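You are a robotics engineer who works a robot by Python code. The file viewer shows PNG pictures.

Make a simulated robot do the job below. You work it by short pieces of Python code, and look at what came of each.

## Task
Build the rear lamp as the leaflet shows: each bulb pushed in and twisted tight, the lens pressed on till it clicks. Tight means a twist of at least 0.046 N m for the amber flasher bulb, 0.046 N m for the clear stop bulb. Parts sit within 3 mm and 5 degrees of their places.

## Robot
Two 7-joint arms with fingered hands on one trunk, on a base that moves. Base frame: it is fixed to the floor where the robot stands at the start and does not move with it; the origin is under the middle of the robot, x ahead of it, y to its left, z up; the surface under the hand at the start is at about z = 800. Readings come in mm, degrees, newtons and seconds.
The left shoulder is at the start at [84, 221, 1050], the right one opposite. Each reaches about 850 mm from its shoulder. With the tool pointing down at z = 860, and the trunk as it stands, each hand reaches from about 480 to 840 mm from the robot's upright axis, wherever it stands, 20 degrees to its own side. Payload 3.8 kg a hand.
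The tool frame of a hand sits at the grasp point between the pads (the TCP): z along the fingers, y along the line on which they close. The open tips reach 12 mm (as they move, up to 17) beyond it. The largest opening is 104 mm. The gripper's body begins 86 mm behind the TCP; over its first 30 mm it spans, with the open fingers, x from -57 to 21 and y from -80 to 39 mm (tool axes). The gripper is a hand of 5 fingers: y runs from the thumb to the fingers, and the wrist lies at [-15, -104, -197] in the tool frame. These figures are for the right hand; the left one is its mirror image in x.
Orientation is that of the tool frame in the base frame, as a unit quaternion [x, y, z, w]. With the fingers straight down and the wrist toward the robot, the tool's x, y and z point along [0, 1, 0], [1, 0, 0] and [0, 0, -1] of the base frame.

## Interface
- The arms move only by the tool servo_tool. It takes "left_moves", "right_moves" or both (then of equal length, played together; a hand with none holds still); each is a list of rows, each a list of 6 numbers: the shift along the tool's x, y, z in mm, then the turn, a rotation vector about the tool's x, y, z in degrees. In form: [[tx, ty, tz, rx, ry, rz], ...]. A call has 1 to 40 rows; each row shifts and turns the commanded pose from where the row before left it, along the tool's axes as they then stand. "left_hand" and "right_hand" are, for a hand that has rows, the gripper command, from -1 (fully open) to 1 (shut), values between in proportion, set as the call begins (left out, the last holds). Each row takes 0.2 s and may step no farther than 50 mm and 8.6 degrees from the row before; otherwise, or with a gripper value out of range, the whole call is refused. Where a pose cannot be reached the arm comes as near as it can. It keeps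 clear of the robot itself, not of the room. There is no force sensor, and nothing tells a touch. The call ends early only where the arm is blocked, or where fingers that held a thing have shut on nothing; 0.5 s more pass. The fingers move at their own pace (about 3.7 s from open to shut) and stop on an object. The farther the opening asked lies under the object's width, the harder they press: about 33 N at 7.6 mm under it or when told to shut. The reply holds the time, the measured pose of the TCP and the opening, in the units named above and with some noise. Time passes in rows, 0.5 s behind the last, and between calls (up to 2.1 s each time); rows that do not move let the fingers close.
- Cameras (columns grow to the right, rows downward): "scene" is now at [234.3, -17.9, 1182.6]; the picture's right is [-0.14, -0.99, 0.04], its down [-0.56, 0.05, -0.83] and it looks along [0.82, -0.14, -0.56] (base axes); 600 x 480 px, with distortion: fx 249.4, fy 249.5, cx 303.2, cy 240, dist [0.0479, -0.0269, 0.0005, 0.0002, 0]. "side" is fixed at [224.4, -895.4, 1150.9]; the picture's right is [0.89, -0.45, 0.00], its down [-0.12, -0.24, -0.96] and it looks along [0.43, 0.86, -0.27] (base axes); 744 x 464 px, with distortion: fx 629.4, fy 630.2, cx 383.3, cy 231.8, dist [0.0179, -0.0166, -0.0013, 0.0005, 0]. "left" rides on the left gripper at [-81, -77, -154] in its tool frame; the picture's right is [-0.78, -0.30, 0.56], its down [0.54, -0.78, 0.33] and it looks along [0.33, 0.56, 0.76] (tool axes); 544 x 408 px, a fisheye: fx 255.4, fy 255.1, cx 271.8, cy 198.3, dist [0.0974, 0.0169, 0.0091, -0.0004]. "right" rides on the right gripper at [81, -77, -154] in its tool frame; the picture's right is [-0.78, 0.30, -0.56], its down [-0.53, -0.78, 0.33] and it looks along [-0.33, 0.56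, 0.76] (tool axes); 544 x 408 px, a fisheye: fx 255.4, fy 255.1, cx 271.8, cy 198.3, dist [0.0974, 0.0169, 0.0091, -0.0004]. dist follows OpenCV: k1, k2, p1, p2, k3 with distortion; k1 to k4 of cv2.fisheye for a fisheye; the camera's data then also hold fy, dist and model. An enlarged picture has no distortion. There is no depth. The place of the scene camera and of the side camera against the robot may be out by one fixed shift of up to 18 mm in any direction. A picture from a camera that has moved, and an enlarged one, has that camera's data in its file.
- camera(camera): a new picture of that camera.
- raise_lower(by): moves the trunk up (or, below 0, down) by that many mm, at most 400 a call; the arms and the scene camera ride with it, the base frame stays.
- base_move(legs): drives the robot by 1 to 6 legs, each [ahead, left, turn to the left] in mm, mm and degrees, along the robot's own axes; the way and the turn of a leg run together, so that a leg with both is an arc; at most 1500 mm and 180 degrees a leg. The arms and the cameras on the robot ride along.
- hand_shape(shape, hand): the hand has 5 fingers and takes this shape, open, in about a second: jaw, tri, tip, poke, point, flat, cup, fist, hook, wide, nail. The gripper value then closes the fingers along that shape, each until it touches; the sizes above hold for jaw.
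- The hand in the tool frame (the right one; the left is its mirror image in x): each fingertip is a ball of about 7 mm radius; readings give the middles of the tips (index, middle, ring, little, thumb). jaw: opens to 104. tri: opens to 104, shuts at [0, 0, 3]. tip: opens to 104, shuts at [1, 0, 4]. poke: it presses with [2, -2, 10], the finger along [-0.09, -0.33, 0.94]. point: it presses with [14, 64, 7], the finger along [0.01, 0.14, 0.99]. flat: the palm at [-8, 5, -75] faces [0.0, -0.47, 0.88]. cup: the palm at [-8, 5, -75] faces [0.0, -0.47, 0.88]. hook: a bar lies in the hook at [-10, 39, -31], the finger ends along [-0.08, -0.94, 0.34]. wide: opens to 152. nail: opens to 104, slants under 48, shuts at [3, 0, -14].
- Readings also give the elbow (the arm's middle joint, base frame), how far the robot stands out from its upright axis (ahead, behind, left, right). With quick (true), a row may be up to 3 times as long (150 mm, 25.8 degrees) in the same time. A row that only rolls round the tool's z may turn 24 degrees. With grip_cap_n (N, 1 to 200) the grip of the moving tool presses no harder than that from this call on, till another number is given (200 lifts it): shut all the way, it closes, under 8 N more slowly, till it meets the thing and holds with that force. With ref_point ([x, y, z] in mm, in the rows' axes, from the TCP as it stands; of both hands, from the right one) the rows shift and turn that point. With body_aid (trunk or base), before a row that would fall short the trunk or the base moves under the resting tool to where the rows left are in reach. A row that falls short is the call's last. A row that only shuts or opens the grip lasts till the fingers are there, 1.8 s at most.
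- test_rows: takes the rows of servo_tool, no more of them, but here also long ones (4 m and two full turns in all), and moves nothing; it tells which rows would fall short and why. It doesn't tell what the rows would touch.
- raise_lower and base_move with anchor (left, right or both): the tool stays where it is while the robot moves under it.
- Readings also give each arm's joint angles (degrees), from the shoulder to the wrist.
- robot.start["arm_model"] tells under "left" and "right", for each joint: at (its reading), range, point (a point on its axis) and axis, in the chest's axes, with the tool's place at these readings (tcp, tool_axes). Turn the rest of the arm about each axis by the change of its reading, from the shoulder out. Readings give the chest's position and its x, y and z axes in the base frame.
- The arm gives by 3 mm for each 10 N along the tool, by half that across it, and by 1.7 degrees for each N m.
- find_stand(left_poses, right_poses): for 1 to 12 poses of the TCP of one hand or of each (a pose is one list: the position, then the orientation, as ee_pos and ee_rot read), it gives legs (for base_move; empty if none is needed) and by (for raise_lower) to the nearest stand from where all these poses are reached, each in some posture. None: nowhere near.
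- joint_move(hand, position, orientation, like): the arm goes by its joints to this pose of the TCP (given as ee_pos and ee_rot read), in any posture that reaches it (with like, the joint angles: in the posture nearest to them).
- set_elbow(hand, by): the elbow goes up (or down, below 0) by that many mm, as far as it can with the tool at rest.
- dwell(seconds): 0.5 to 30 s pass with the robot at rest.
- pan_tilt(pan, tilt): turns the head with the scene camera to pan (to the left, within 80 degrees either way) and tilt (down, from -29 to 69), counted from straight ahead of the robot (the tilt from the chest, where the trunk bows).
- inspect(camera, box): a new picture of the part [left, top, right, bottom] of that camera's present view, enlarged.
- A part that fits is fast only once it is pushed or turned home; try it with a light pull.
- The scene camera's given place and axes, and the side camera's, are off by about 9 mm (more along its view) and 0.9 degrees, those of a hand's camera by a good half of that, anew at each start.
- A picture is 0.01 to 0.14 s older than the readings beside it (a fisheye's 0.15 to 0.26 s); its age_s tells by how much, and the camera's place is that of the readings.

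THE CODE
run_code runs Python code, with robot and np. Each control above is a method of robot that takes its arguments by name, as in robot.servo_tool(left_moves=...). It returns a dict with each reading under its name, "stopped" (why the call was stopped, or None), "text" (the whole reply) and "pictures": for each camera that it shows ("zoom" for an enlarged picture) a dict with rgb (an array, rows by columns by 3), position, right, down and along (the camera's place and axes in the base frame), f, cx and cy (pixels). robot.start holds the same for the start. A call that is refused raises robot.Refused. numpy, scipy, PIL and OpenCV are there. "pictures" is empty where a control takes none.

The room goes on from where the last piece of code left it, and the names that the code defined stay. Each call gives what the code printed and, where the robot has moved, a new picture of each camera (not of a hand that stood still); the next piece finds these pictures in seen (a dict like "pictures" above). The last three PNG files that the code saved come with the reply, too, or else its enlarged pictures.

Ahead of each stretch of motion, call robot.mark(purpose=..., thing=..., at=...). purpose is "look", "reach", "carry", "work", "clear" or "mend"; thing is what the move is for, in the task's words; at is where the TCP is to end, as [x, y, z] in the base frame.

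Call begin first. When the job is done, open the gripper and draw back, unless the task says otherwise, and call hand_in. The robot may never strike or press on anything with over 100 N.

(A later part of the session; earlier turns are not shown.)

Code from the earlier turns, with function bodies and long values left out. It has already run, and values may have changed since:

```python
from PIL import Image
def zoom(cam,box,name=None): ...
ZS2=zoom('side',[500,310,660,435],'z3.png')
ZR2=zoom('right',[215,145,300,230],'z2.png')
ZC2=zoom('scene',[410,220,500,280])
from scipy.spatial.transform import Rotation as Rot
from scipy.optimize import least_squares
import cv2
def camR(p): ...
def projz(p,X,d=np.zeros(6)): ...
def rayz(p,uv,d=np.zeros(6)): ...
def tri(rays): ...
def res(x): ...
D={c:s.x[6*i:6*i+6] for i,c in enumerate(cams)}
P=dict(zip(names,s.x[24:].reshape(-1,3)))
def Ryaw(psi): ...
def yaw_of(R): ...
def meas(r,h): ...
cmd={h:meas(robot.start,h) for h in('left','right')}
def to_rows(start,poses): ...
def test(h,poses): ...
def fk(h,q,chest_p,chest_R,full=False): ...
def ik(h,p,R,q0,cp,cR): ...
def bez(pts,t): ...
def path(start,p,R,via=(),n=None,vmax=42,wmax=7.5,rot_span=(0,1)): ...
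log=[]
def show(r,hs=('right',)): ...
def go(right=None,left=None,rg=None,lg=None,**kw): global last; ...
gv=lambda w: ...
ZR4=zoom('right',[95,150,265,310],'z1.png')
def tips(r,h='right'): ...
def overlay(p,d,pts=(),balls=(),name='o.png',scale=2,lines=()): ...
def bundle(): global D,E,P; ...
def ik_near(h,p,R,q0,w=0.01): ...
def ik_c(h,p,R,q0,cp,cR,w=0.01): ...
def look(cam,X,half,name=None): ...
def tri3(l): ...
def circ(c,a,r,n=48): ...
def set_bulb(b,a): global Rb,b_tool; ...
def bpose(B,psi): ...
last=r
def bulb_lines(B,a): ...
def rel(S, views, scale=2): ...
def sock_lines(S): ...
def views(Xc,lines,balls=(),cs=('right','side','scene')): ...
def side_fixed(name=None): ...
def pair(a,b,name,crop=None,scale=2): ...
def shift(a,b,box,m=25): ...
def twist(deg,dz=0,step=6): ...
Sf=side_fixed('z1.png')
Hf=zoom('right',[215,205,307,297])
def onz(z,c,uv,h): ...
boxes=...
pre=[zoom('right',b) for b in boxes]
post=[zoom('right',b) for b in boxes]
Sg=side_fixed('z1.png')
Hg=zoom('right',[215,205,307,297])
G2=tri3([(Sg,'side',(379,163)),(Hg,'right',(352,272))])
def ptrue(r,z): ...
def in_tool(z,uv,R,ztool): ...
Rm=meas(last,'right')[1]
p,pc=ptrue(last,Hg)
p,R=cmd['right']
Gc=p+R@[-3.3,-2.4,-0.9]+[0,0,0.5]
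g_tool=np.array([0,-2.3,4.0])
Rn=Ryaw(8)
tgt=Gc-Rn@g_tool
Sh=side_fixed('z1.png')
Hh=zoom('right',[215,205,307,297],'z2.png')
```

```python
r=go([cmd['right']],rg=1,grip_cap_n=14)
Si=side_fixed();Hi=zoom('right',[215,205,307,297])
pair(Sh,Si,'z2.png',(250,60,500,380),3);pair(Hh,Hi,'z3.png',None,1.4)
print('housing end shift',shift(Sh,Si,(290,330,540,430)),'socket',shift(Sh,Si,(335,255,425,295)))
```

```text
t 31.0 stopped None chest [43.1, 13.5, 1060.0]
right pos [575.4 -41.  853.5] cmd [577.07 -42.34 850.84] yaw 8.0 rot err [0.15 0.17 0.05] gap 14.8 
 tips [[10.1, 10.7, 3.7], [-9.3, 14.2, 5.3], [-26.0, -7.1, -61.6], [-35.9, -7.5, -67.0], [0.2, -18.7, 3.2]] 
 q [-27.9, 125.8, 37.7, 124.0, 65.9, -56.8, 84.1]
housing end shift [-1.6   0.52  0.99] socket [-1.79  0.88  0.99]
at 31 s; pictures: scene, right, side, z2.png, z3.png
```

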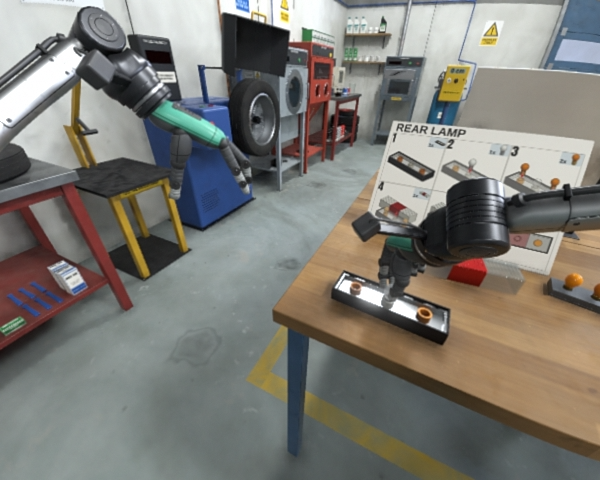

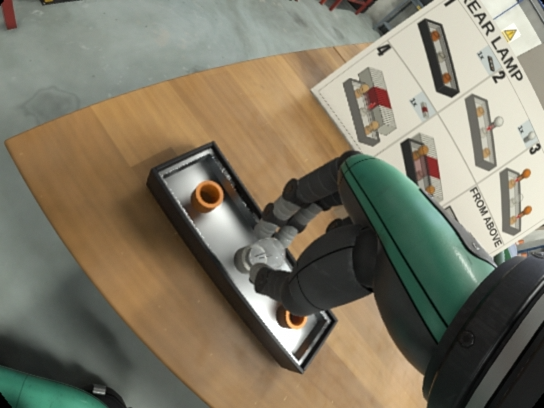

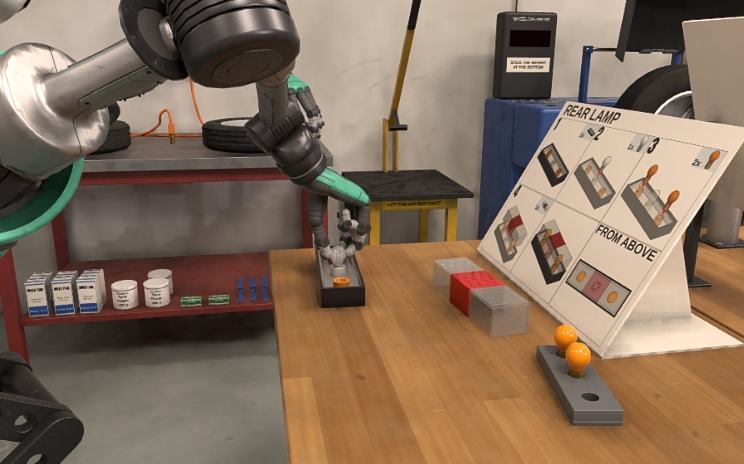

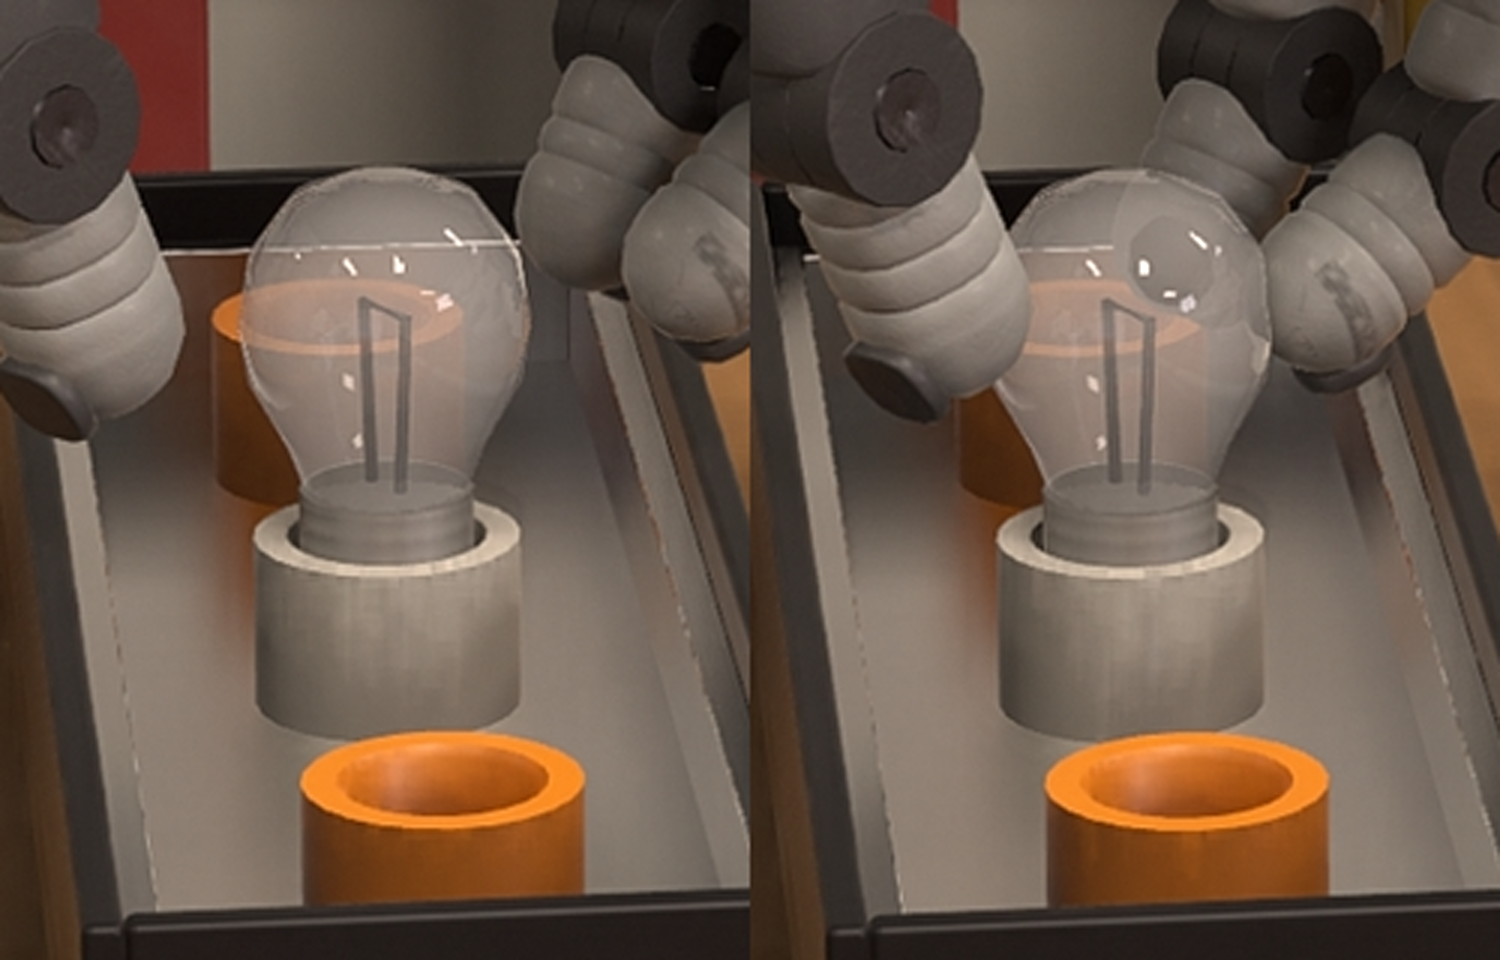

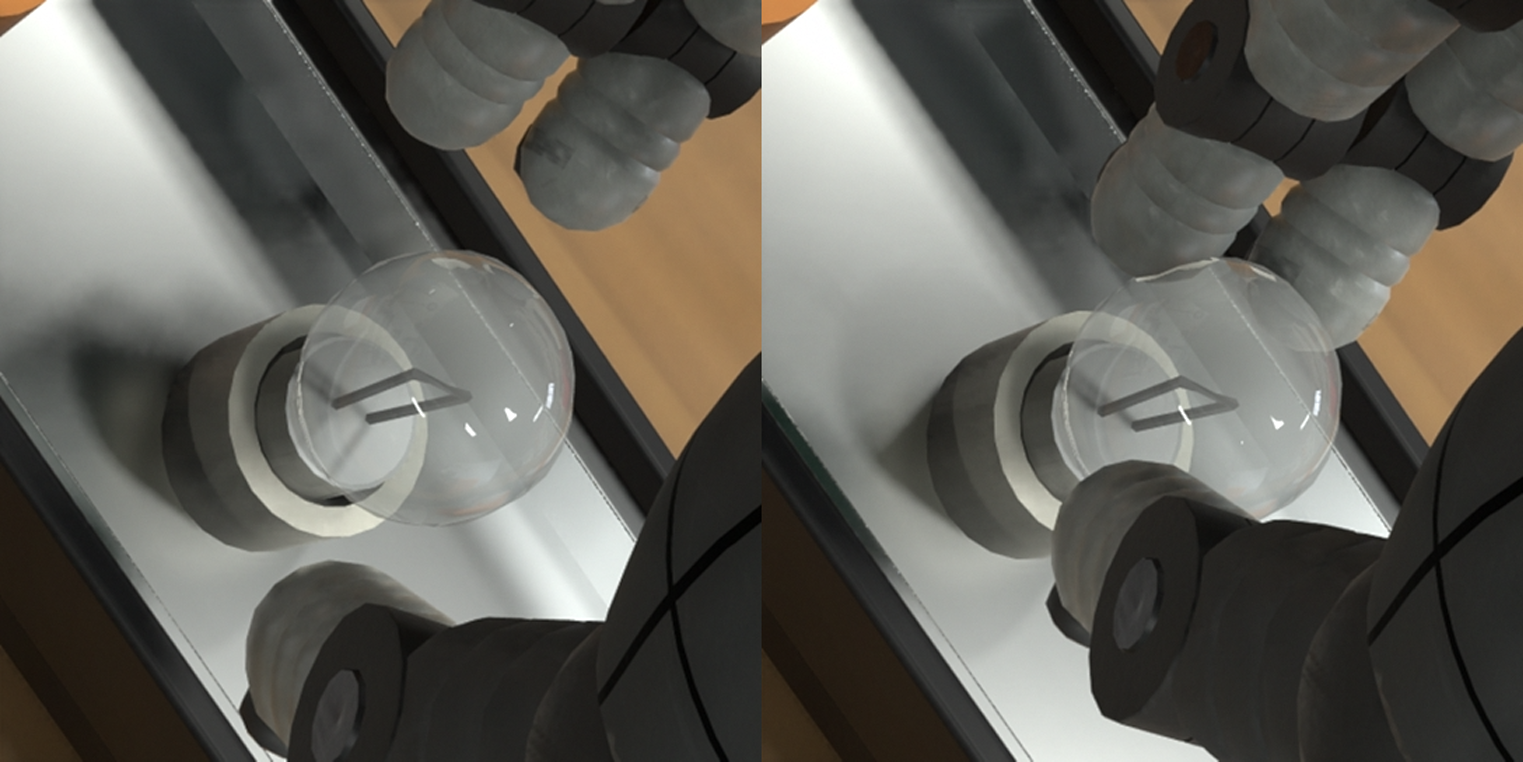

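```python
set_bulb([-1,-2.6,38],[0,0,1])
p,R=cmd['right'];st=cmd['right']
pp=[(p-[0,0,1],R),(p-[0,0,2],R)]
cmd['right']=pp[-1];pp+=twist(12,step=3);cmd['right']=st
r=go(pp)
Sj=side_fixed();Hj=zoom('right',[215,205,307,297])
pair(Si,Sj,'z2.png',(250,60,500,380),3);pair(Hi,Hj,'z3.png',None,1.4)
print('housing end shift',shift(Si,Sj,(290,330,540,430),60),'socket',shift(Si,Sj,(335,255,425,295)))
```

```text
t 32.7 stopped None chest [42.8, 13.5, 1060.0]
right pos [575.6 -43.4 852.5] cmd [577.3  -42.88 848.84] yaw -4.0 rot err [-0.47  0.34 -0.03] gap 14.1 
 tips [[8.0, 10.6, 4.2], [-9.3, 14.2, 5.3], [-25.2, -3.3, -65.2], [-37.1, -5.3, -69.7], [-2.2, -19.3, 3.5]] 
 q [-29.3, 130.1, 39.2, 123.6, 66.1, -63.8, 97.6]
housing end shift [-1.44  3.33  1.  ] socket [1.43 3.36 0.98]
at 33 s; pictures: scene, right, side, z2.png, z3.png
```

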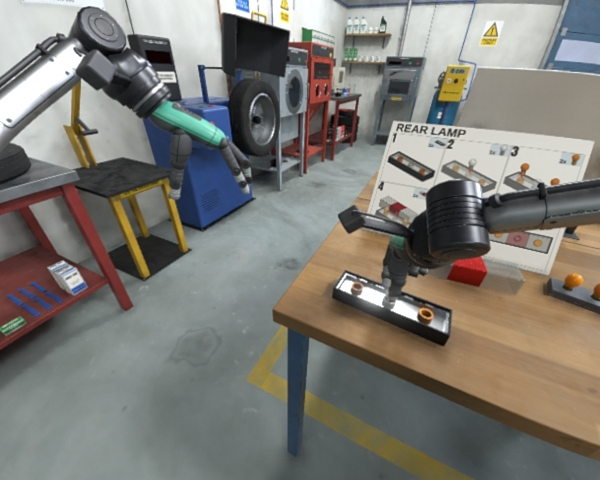

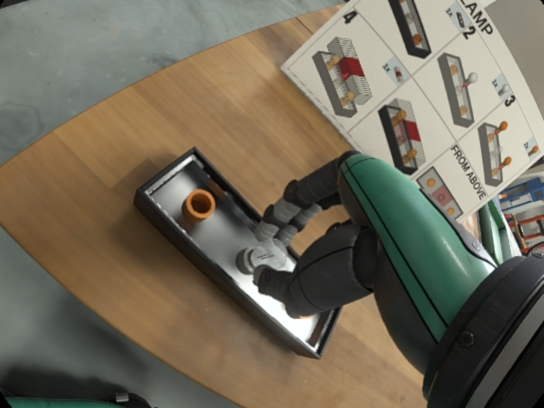

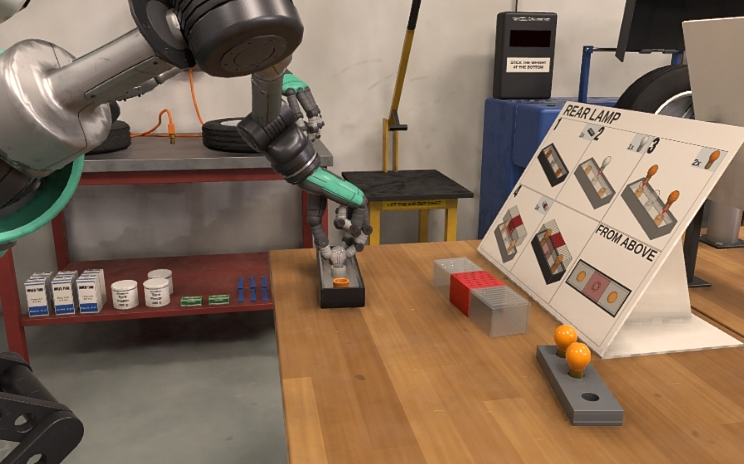

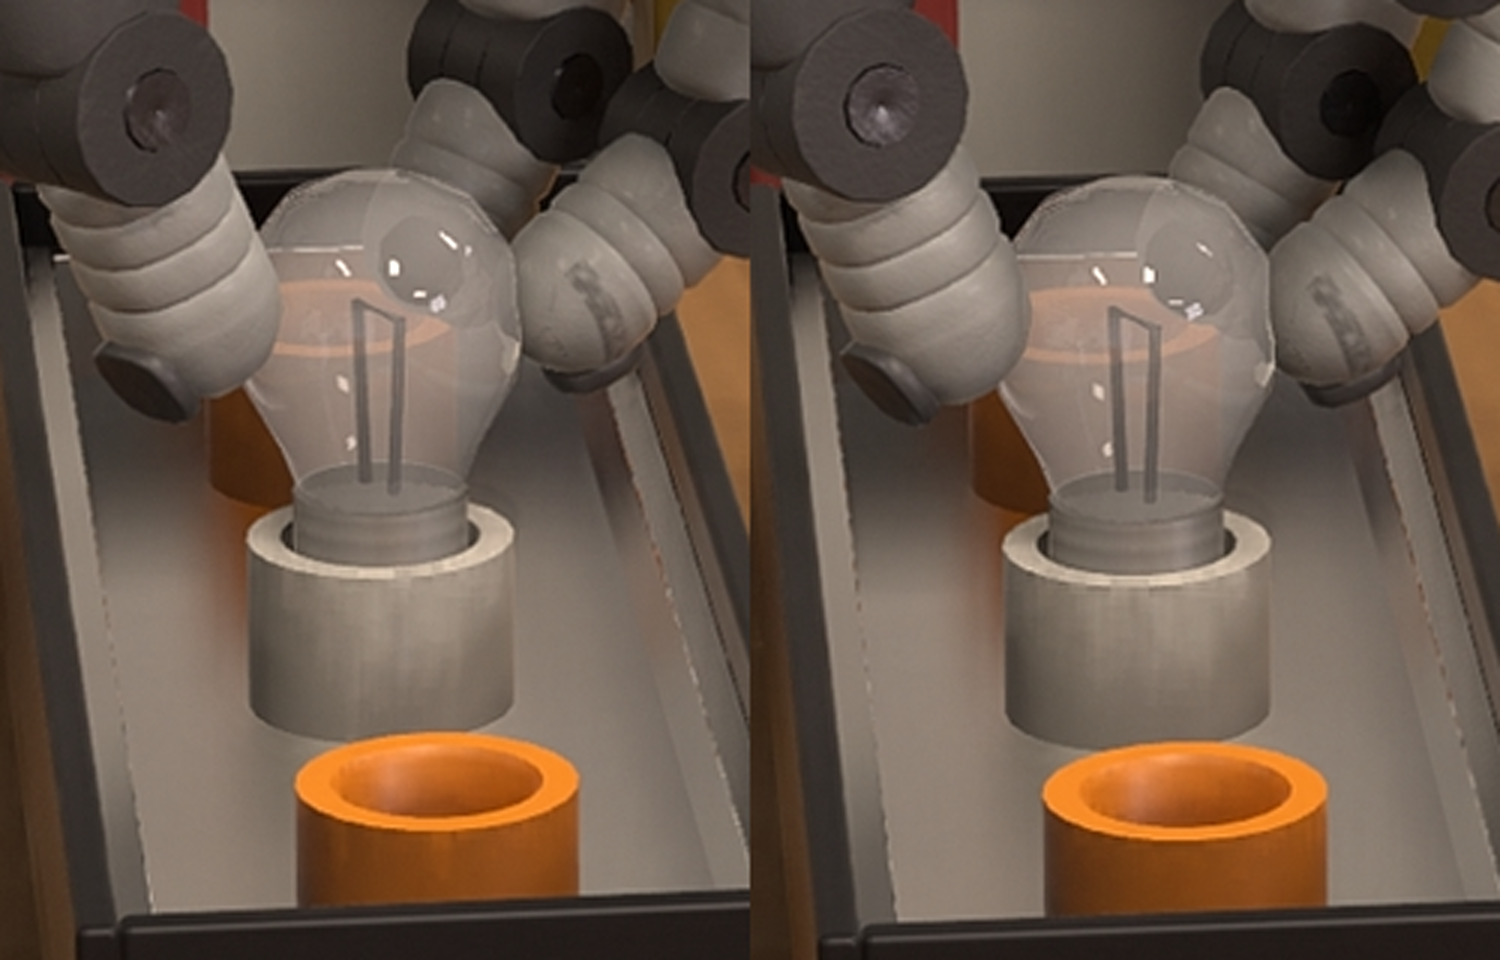

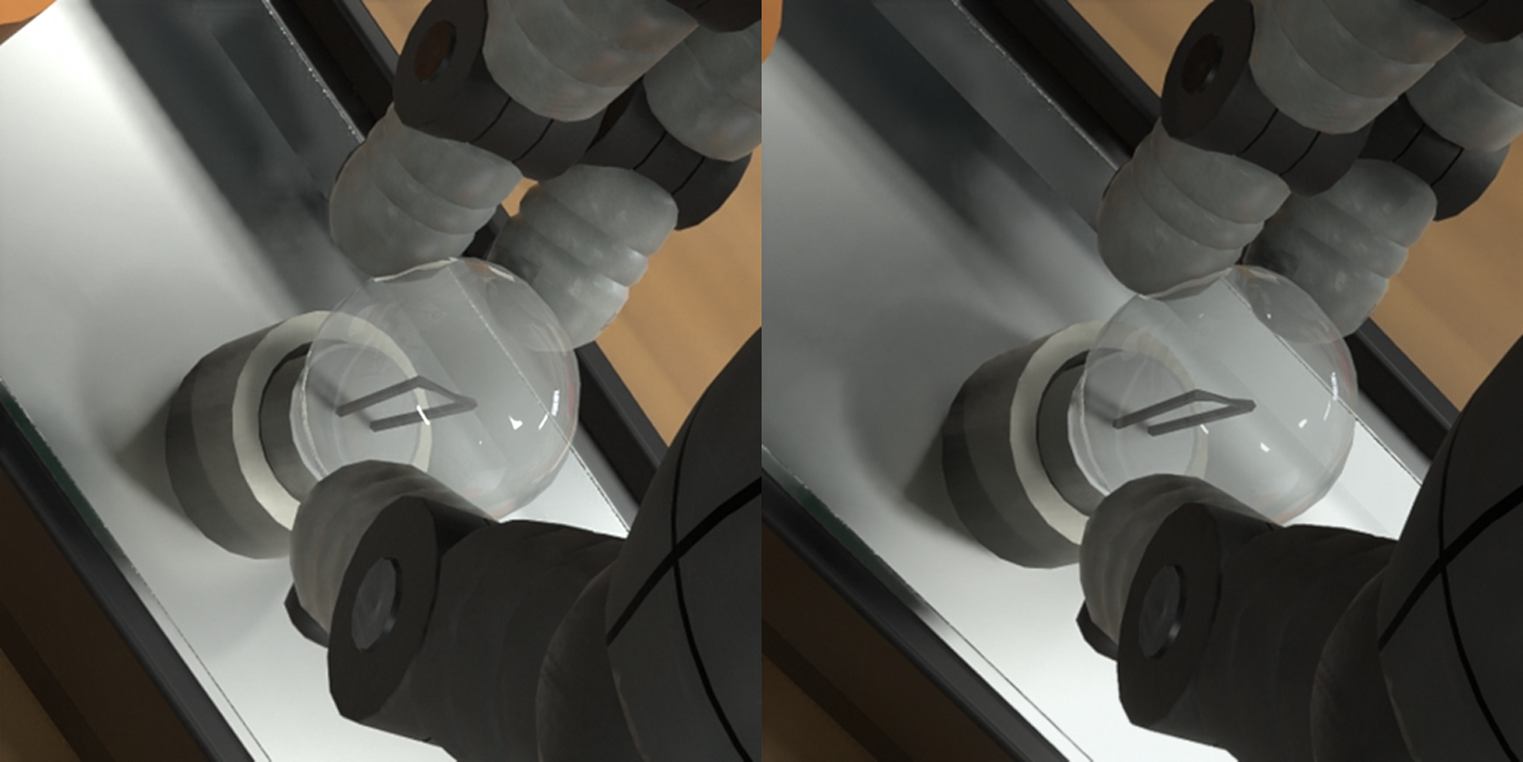

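```python
boxes=[[10,0,102,92],[60,40,152,132],[150,0,242,92],[40,316,132,408],[452,160,544,252],[290,20,382,112],[400,60,492,152],[180,300,272,392],[170,70,262,162],[30,170,122,262]]
pre2=[zoom('right',b) for b in boxes];stj=last
p,R=cmd['right']
r=go([(p+[0,0,z],R) for z in(1.5,3,4.5)])
post2=[zoom('right',b) for b in boxes]
Sk=side_fixed();Hk=zoom('right',[215,205,307,297])
pair(Sj,Sk,'z2.png',(220,60,560,462),2.2);pair(Hj,Hk,'z3.png',None,1.4)
print('housing end shift',shift(Sj,Sk,(290,330,540,430),60),'socket',shift(Sj,Sk,(335,255,425,295)),'filament',shift(Sj,Sk,(362,155,395,235)))
Image.fromarray(np.vstack([np.hstack([cv2.resize(z['rgb'],(300,300)) for z in post2[i:i+5]]) for i in(0,5)])).save('z1.png')
```

```text
t 33.8 stopped None chest [43.4, 13.4, 1060.0]
right pos [575.5 -43.7 854.2] cmd [577.3  -42.88 853.34] yaw -4.0 rot err [-0.23  0.25 -0.03] gap 14.0 
 tips [[8.5, 12.4, 4.0], [-8.5, 13.0, 5.6], [-25.2, -3.3, -65.2], [-37.1, -5.3, -69.7], [3.9, -18.0, 3.6]] 
 q [-28.9, 130.1, 39.3, 123.5, 66.7, -64.0, 97.2]
housing end shift [-60.   -30.26   0.61] socket [-9.11 -8.39  0.93] filament [  1.78 -10.01   0.67]
at 34 s; pictures: scene, side, z2.png, z3.png, z1.png
```

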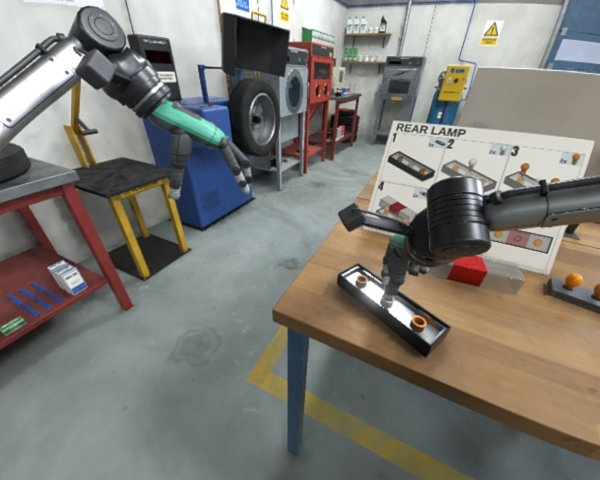

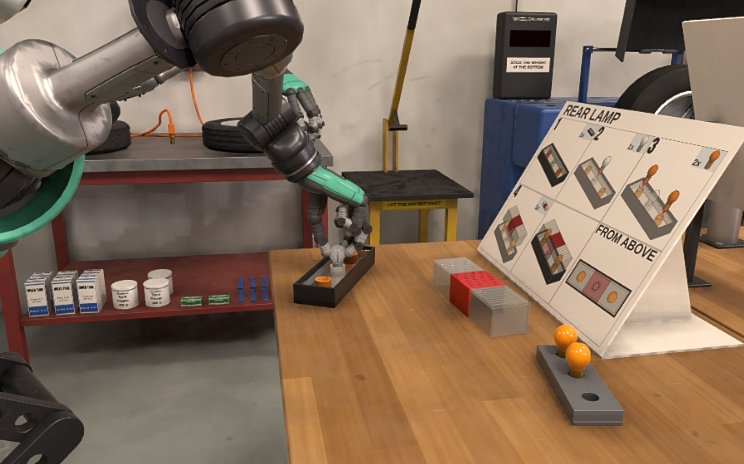

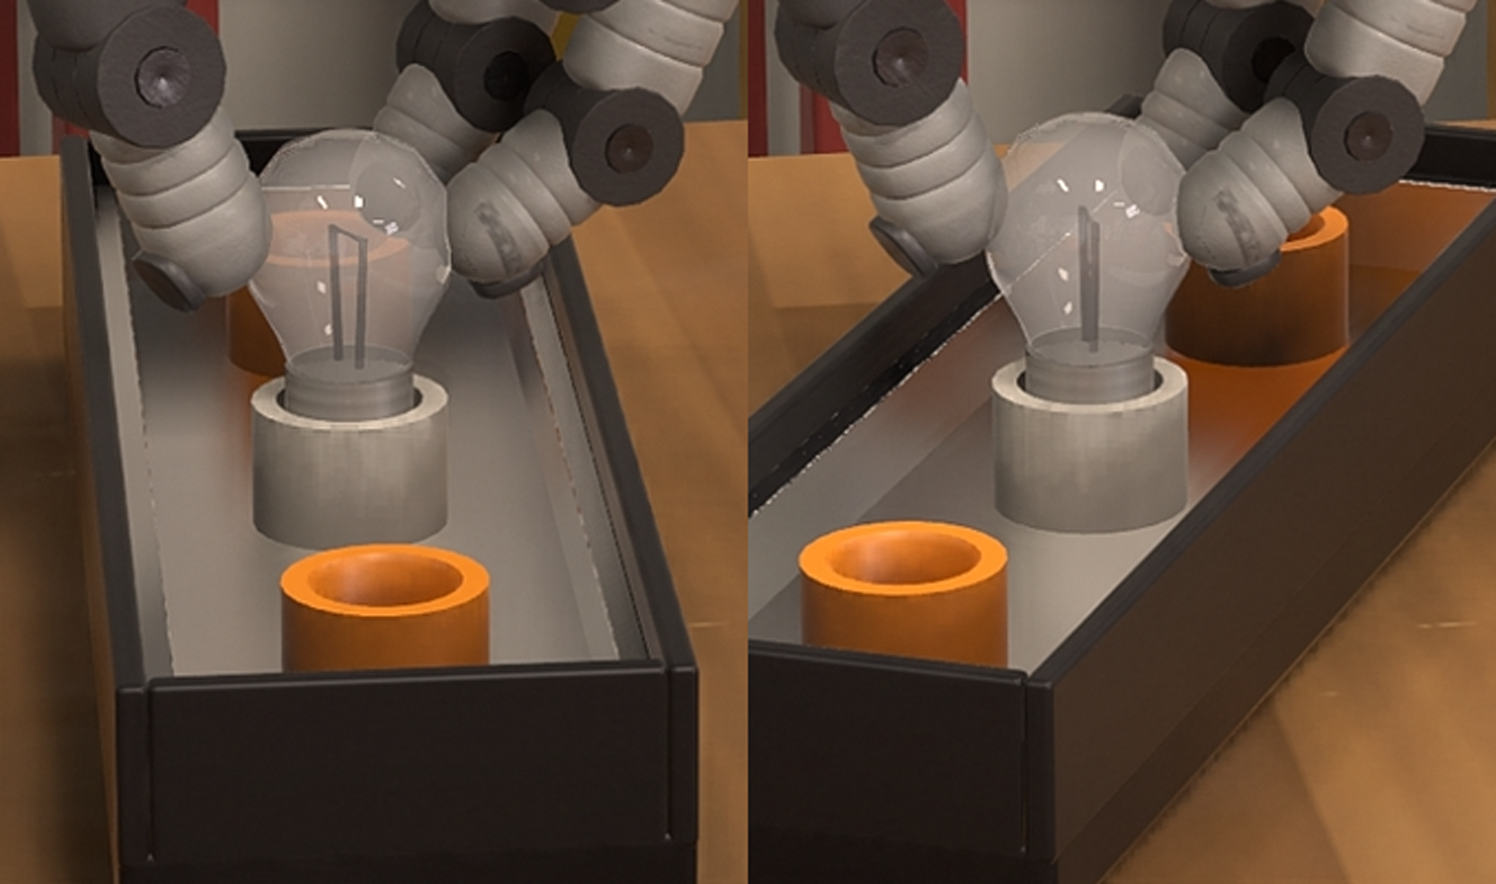

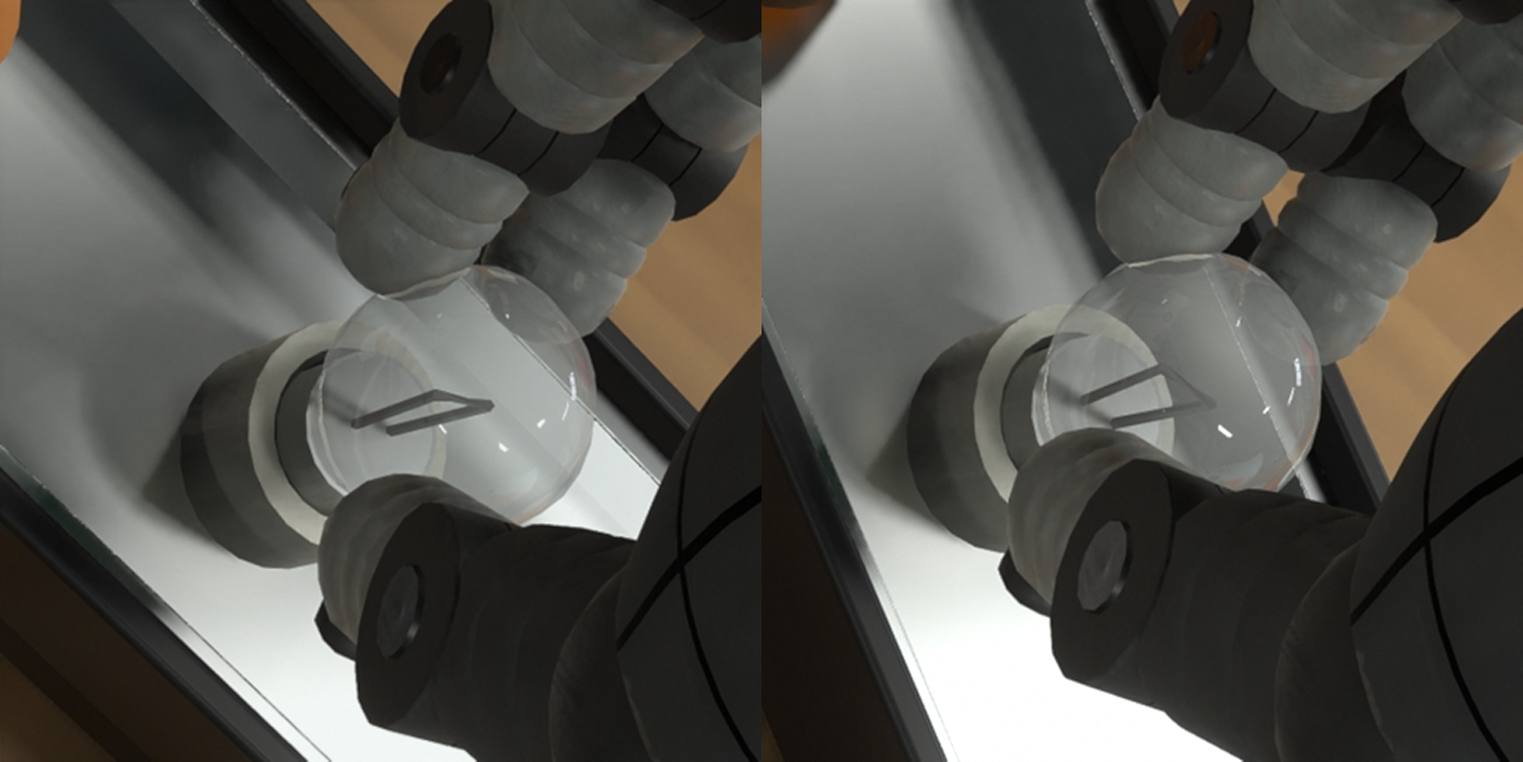

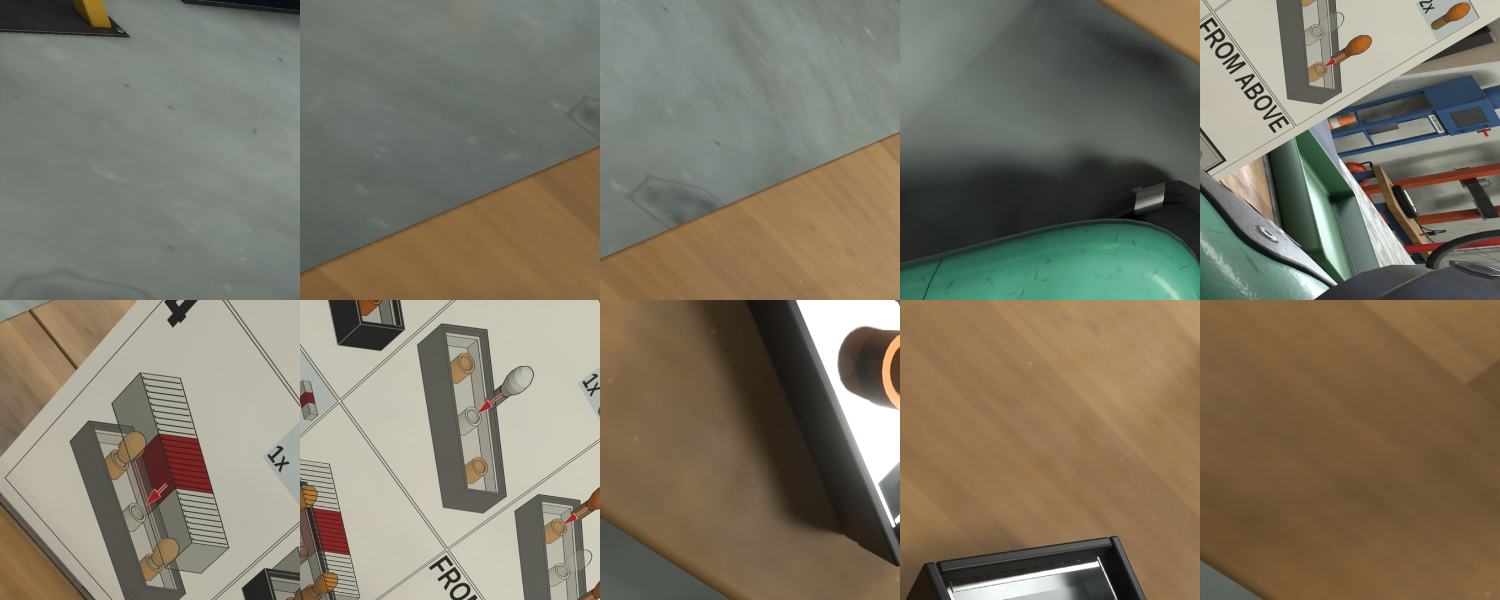

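```python
def flow_pts(a,b,mask=None,n=150):
    g=lambda z:cv2.GaussianBlur(cv2.cvtColor(z['rgb'],cv2.COLOR_RGB2GRAY),(0,0),1.2)
    A,B=g(a),g(b);pts=cv2.goodFeaturesToTrack(A,n,0.02,15,mask=mask,blockSize=15)
    q,s,e=cv2.calcOpticalFlowPyrLK(A,B,pts,None,winSize=(41,41),maxLevel=3)
    return pts[s==1],q[s==1]
def patches(a,b,lst):
    out=[]
    for (x,y,h,dep) in lst:
        s=shift(a,b,(x-h,y-h,x+h,y+h),25);o,v=rayz(a,(x,y),D['right'])
        X=o+v*((dep[1]-o[2])/v[2] if dep[0]=='z' else dep[1]);out.append((a,X,np.array([x,y])+s[:2],s[2]))
    return out
F=('z',0);Tb=('z',801)
L=patches(pre2[0],post2[0],[(190,65,38,F),(470,230,45,F),(120,490,28,F),(320,150,60,F)])+patches(pre2[1],post2[1],[(490,200,28,F),(300,70,44,F)])+patches(pre2[2],post2[2],[(100,350,40,F),(200,120,70,F)])+patches(pre2[3],post2[3],[(460,360,45,('z',150)),(300,460,55,('z',280))])+patches(pre2[4],post2[4],[(450,200,45,('d',3500)),(440,350,50,('d',3000))])+patches(pre2[8],post2[8],[(240,120,70,Tb),(420,280,70,Tb)])+patches(pre2[7],post2[7],[(200,80,50,Tb),(90,310,60,Tb)])+patches(pre2[9],post2[9],[(470,130,48,Tb)])+patches(pre2[5],post2[5],[(70,55,28,Tb)])
def solve6(L,pc):
    def f(x):
        Q=Rot.from_rotvec(np.radians(x[3:])).as_matrix()
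        return np.concatenate([projz(a,pc+Q.T@(X-pc-x[:3]),D['right'])-uv for a,X,uv,c in L])
    s=least_squares(f,np.zeros(6),loss='cauchy',f_scale=0.3);print('shift mm, rot deg',np.array2string(s.x,precision=3));print(s.fun.reshape(-1,2).T);return s.x
x=solve6(L,meas(stj,'right')[0])
ZLh=look('left',P['S2'],65,'z1.png');ZCh=look('scene',P['S2'],75,'z2.png');ZSh=zoom('side',[275,236,399,314],'z3.png')
```

```text
shift mm, rot deg [ 0.552 -0.504  1.687 -0.043  0.146 -0.309]
[[ -0.2    0.07   0.31  -0.44   0.08  -0.36   0.45  -0.03   0.29  -0.2    0.18  -0.05   0.1   -0.22  18.9    0.23  -0.73  -0.08]
 [  0.17  -0.15   0.09  -0.19   0.06  -0.21  -0.05   0.34   0.15  -0.08   0.47   0.37  -0.    -0.02 -22.78  -0.05   0.07  -0.03]]
at 34 s; pictures: z1.png, z2.png, z3.png
```

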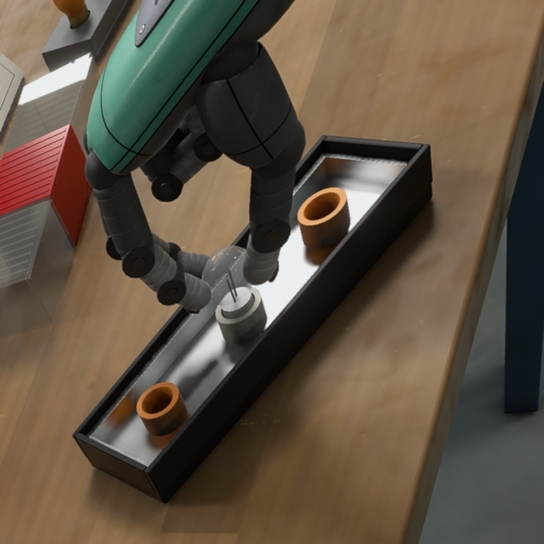

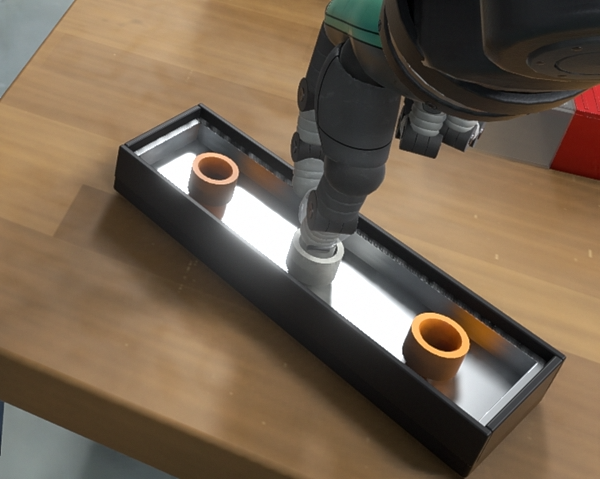

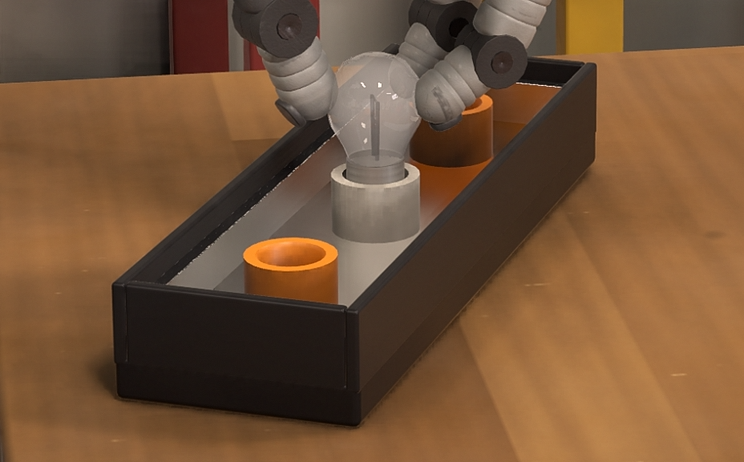

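```python
s1=tri3([(ZLh,'left',(158,400)),(ZCh,'scene',(216,168))])
s3=tri3([(ZLh,'left',(322,206)),(ZCh,'scene',(440,335)),(ZSh,'side',(291,254.5))])
NL=tri3([(ZLh,'left',(146,473)),(ZCh,'scene',(120,147))])
FL=tri3([(ZLh,'left',(72,435)),(ZCh,'scene',(200,102)),(ZSh,'side',(597,64))])
FR=tri3([(ZLh,'left',(322,136)),(ZCh,'scene',(566,357)),(ZSh,'side',(359,310))])
NR=tri3([(ZLh,'left',(430,143)),(ZCh,'scene',(490,433)),(ZSh,'side',(112,283))])
print(s1,s3,NL,FL,FR,NR)
for d in(s1-s3,NL-NR,FL-FR):print(np.degrees(np.arctan2(d[1],d[0])))
```

```text
res [0.13, 0.13]
  res [0.6, 0.81, 0.27]
  res [0.63, 0.63]
  res [0.41, 0.61, 0.65]
  res [0.9, 1.19, 0.55]
  res [0.54, 0.19, 0.42]
[613.96   1.18 829.05] [532.08 -91.17 828.88] [617.08  49.09 831.05] [662.31   9.57 831.86] [ 530.35 -139.33  831.07] [484.53 -99.48 832.3 ]
48.43963453839878
48.26032379923973
48.45242453638713
at 34 s; pictures: none, as the robot has not moved
```

```python
set_bulb([1,-2.2,38],[0,0,1])
p,R=cmd['right'];B=p+R@b_tool;pp=[]
n=10
for i in range(1,n+1):
    u=max(0,(i-1)/(n-1));s_=3*u*u-2*u**3;Q=Rot.from_euler('z',28*s_,degrees=True).as_matrix()
    dz=[2,3,3,3,3,3,3,3,2.5,1.5][i-1]
    pp.append((B+Q@(p-B)+[1*s_,5*s_,dz],Q@R))
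robot.mark(purpose='mend',thing='rear lamp housing',at=[float(v) for v in pp[-1][0]-[0,0,4]])
r=go(pp)
Sl=side_fixed('z1.png')
```

```text
t 36.2 stopped None chest [43.3, 13.4, 1060.2]
right pos [578.3 -36.8 856.3] cmd [578.59 -36.74 854.84] yaw 24.1 rot err [-0.19  0.12 -0.08] gap 14.2 
 tips [[7.3, 12.6, 3.9], [-8.5, 13.4, 5.2], [-25.2, -3.3, -65.2], [-37.1, -5.3, -69.7], [0.1, -16.7, 3.5]] 
 q [-27.5, 120.9, 37.5, 122.7, 69.8, -47.7, 63.0]
at 36 s; pictures: scene, right, side, z1.png
```

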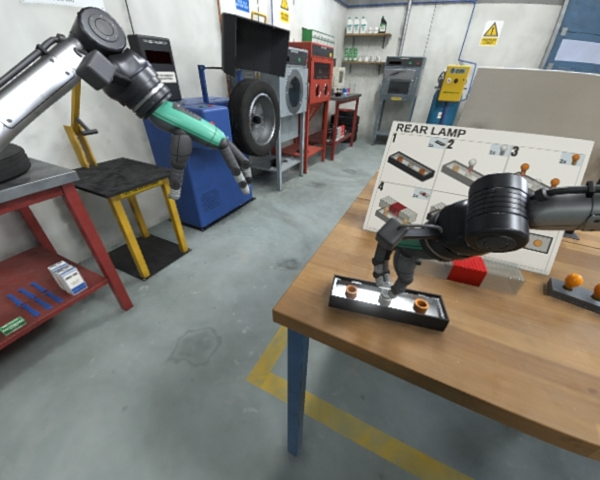

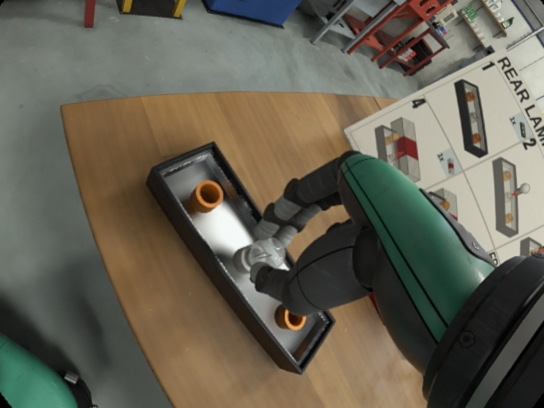

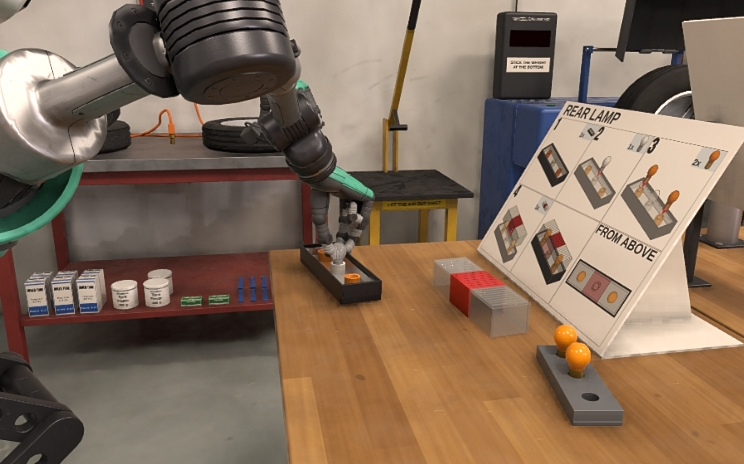

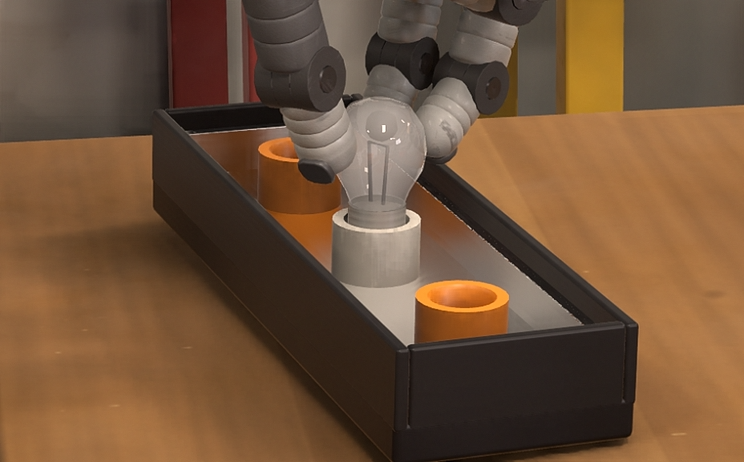

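```python
set_bulb([-0.5,-2.2,38],[0,0,1])
p,R=cmd['right'];B=p+R@b_tool;pp=[]
for a,dz in((-1.5,0),(-5,0),(-8.5,-0.5),(-10,-1.2),(-10,-2.5),(-10,-3.8)):
    Q=Rot.from_euler('z',a,degrees=True).as_matrix();pp.append((B+Q@(p-B)+[0,0,dz],Q@R))
r=go(pp)
Sm=side_fixed('z1.png')
```

```text
t 37.8 stopped None chest [43.0, 13.3, 1060.3]
right pos [576.4 -37.7 853.4] cmd [578.8  -37.08 851.04] yaw 14.0 rot err [-0.16 -0.02  0.03] gap 14.3 
 tips [[7.7, 10.9, 4.2], [-8.5, 13.4, 5.2], [-25.2, -3.3, -65.2], [-37.1, -5.3, -69.7], [0.1, -16.7, 3.5]] 
 q [-28.6, 124.4, 38.3, 123.4, 66.2, -53.5, 77.4]
at 38 s; pictures: scene, right, side, z1.png
```

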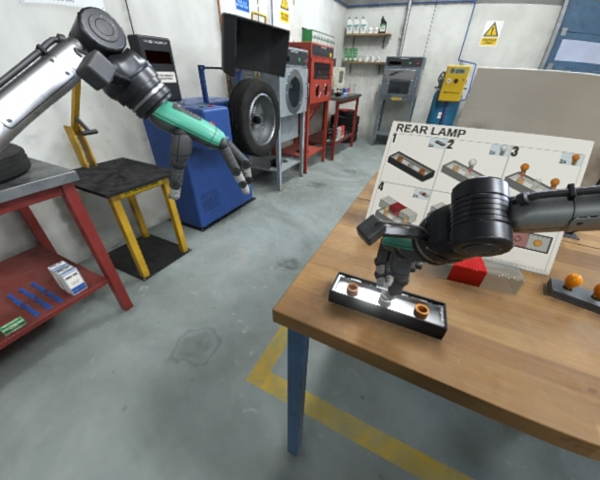

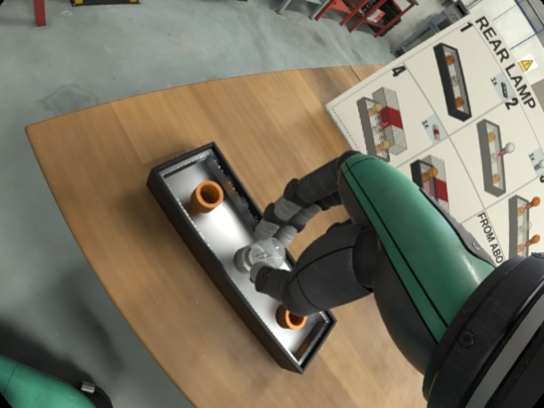

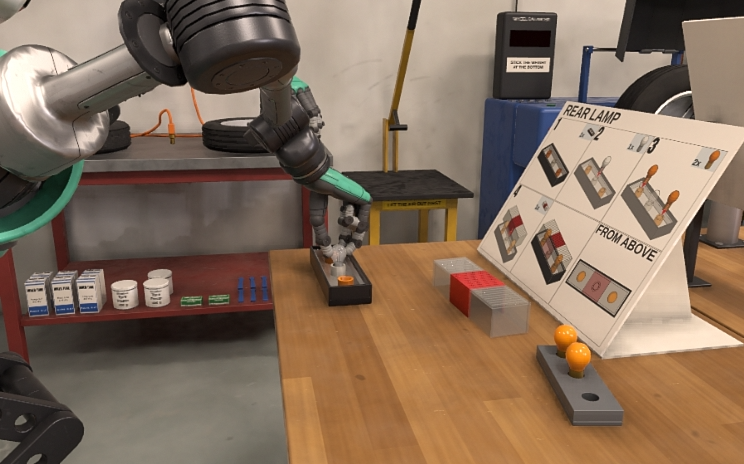

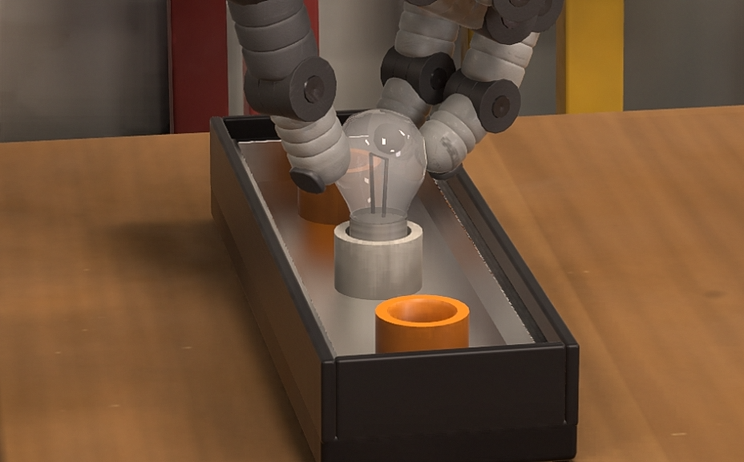

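```python
print('leaflet corner',tri3([(ZR2,'right',(236,70)),(ZS2,'side',(453,181)),(ZC2,'scene',(69,166)),(ZR4,'right',(212,67))]))
robot.mark(purpose='clear',thing='clear stop bulb',at=[float(v) for v in cmd['right'][0]])
r=go([cmd['right']],rg=gv(44))
g_tool=np.array([-0.5,-2.3,4.0])
Rg=Ryaw(-26);tg=P['A2']-Rg@g_tool+[1.5,0,-1]
pre_=tg+[0,0,22]
pp=path(cmd['right'],pre_,Rg,via=[cmd['right'][0]+[0,0,70],cmd['right'][0]+[0,0,110],(590,-330,930),pre_+[0,0,90],pre_+[0,0,50]],vmax=46)
print(len(pp),np.array([p for p,_ in pp]).round(0));t=test('right',pp+[(tg,Rg)]);print(t)
```

```text
res [1.01, 1.61, 1.18, 0.68]
leaflet corner [ 753.75 -410.8   802.14]
t 39.2 stopped None chest [43.0, 13.4, 1060.2]
right pos [577.  -36.5 852.8] cmd [578.8  -37.08 851.04] yaw 14.0 rot err [0.   0.   0.03] gap 43.5 
 tips [[9.2, 29.0, 4.0], [-9.7, 30.4, 4.4], [-24.5, -6.0, -56.8], [-37.2, -8.4, -62.5], [0.1, -29.8, 3.4]] 
 q [-28.7, 124.5, 38.3, 123.3, 66.2, -53.5, 77.4]
17 [[ 579.  -37.  856.]
 [ 579.  -38.  871.]
 [ 579.  -44.  892.]
 [ 581.  -65.  912.]
 [ 585.  -98.  925.]
 [ 590. -136.  932.]
 [ 598. -178.  936.]
 [ 606. -222.  938.]
 [ 616. -266.  939.]
 [ 628. -309.  938.]
 [ 640. -350.  935.]
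 [ 653. -387.  930.]
 [ 665. -419.  921.]
 [ 676. -441.  905.]
 [ 680. -448.  884.]
 [ 681. -449.  870.]
 [ 681. -449.  865.]]
every row is in reach
right fingertips at the last pose, as now bent (base frame): [[709.0, -454.0, 840.0], [702.0, -471.0, 840.0], [663.0, -469.0, 901.0], [655.0, -479.0, 907.0], [652.0, -436.0, 841.0]]
at 39 s; pictures: scene, right, side
```

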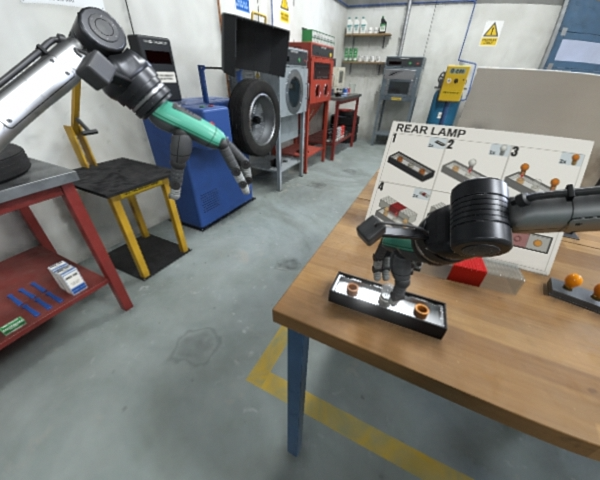

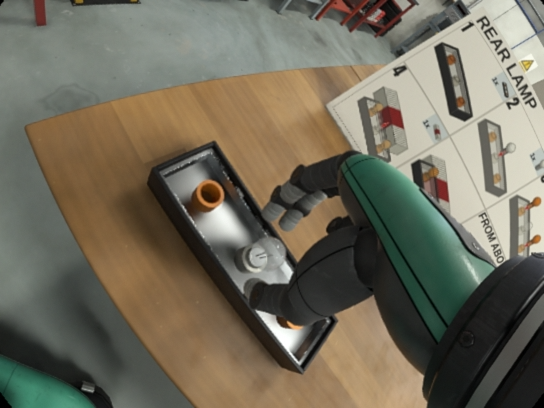

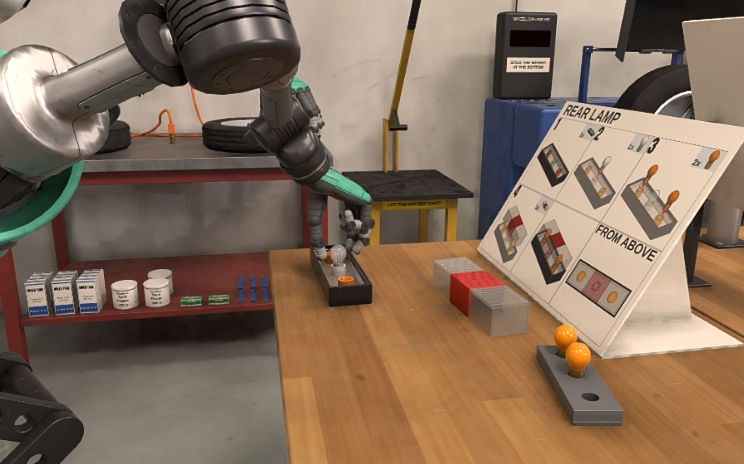

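```python
robot.mark(purpose='reach',thing='amber flasher bulb',at=[float(v) for v in tg])
r=go(pp)
HB=[215,205,307,297]
Ha2=zoom('right',HB)
T=tips(r);bl=[(T[i],7) for i in (0,1,4)]+[(P[n],12.6) for n in('A1','A2')]
overlay(Ha2,D['right'],balls=bl,name='z1.png')
Sa2=look('side',P['A2']+[0,0,5],62);overlay(Sa2,D['side'],balls=bl,name='z2.png')
print(ptrue(r,Ha2))
```

```text
t 43.1 stopped None chest [43.0, 13.3, 1060.5]
right pos [ 679.7 -449.   868.6] cmd [ 680.91 -448.84  864.82] yaw -26.0 rot err [-0.13 -0.22 -0.01] gap 43.7 
 tips [[9.2, 29.0, 4.0], [-9.7, 30.4, 4.4], [-25.2, -6.9, -55.8], [-36.7, -8.1, -62.0], [0.1, -29.8, 3.4]] 
 q [-5.1, 83.2, 28.8, 87.4, 59.5, -69.2, 40.8]
(array([ 679.7, -449. ,  868.6]), array([ 681.08, -449.14,  866.49]))
at 43 s; pictures: scene, right, side, z1.png, z2.png
```

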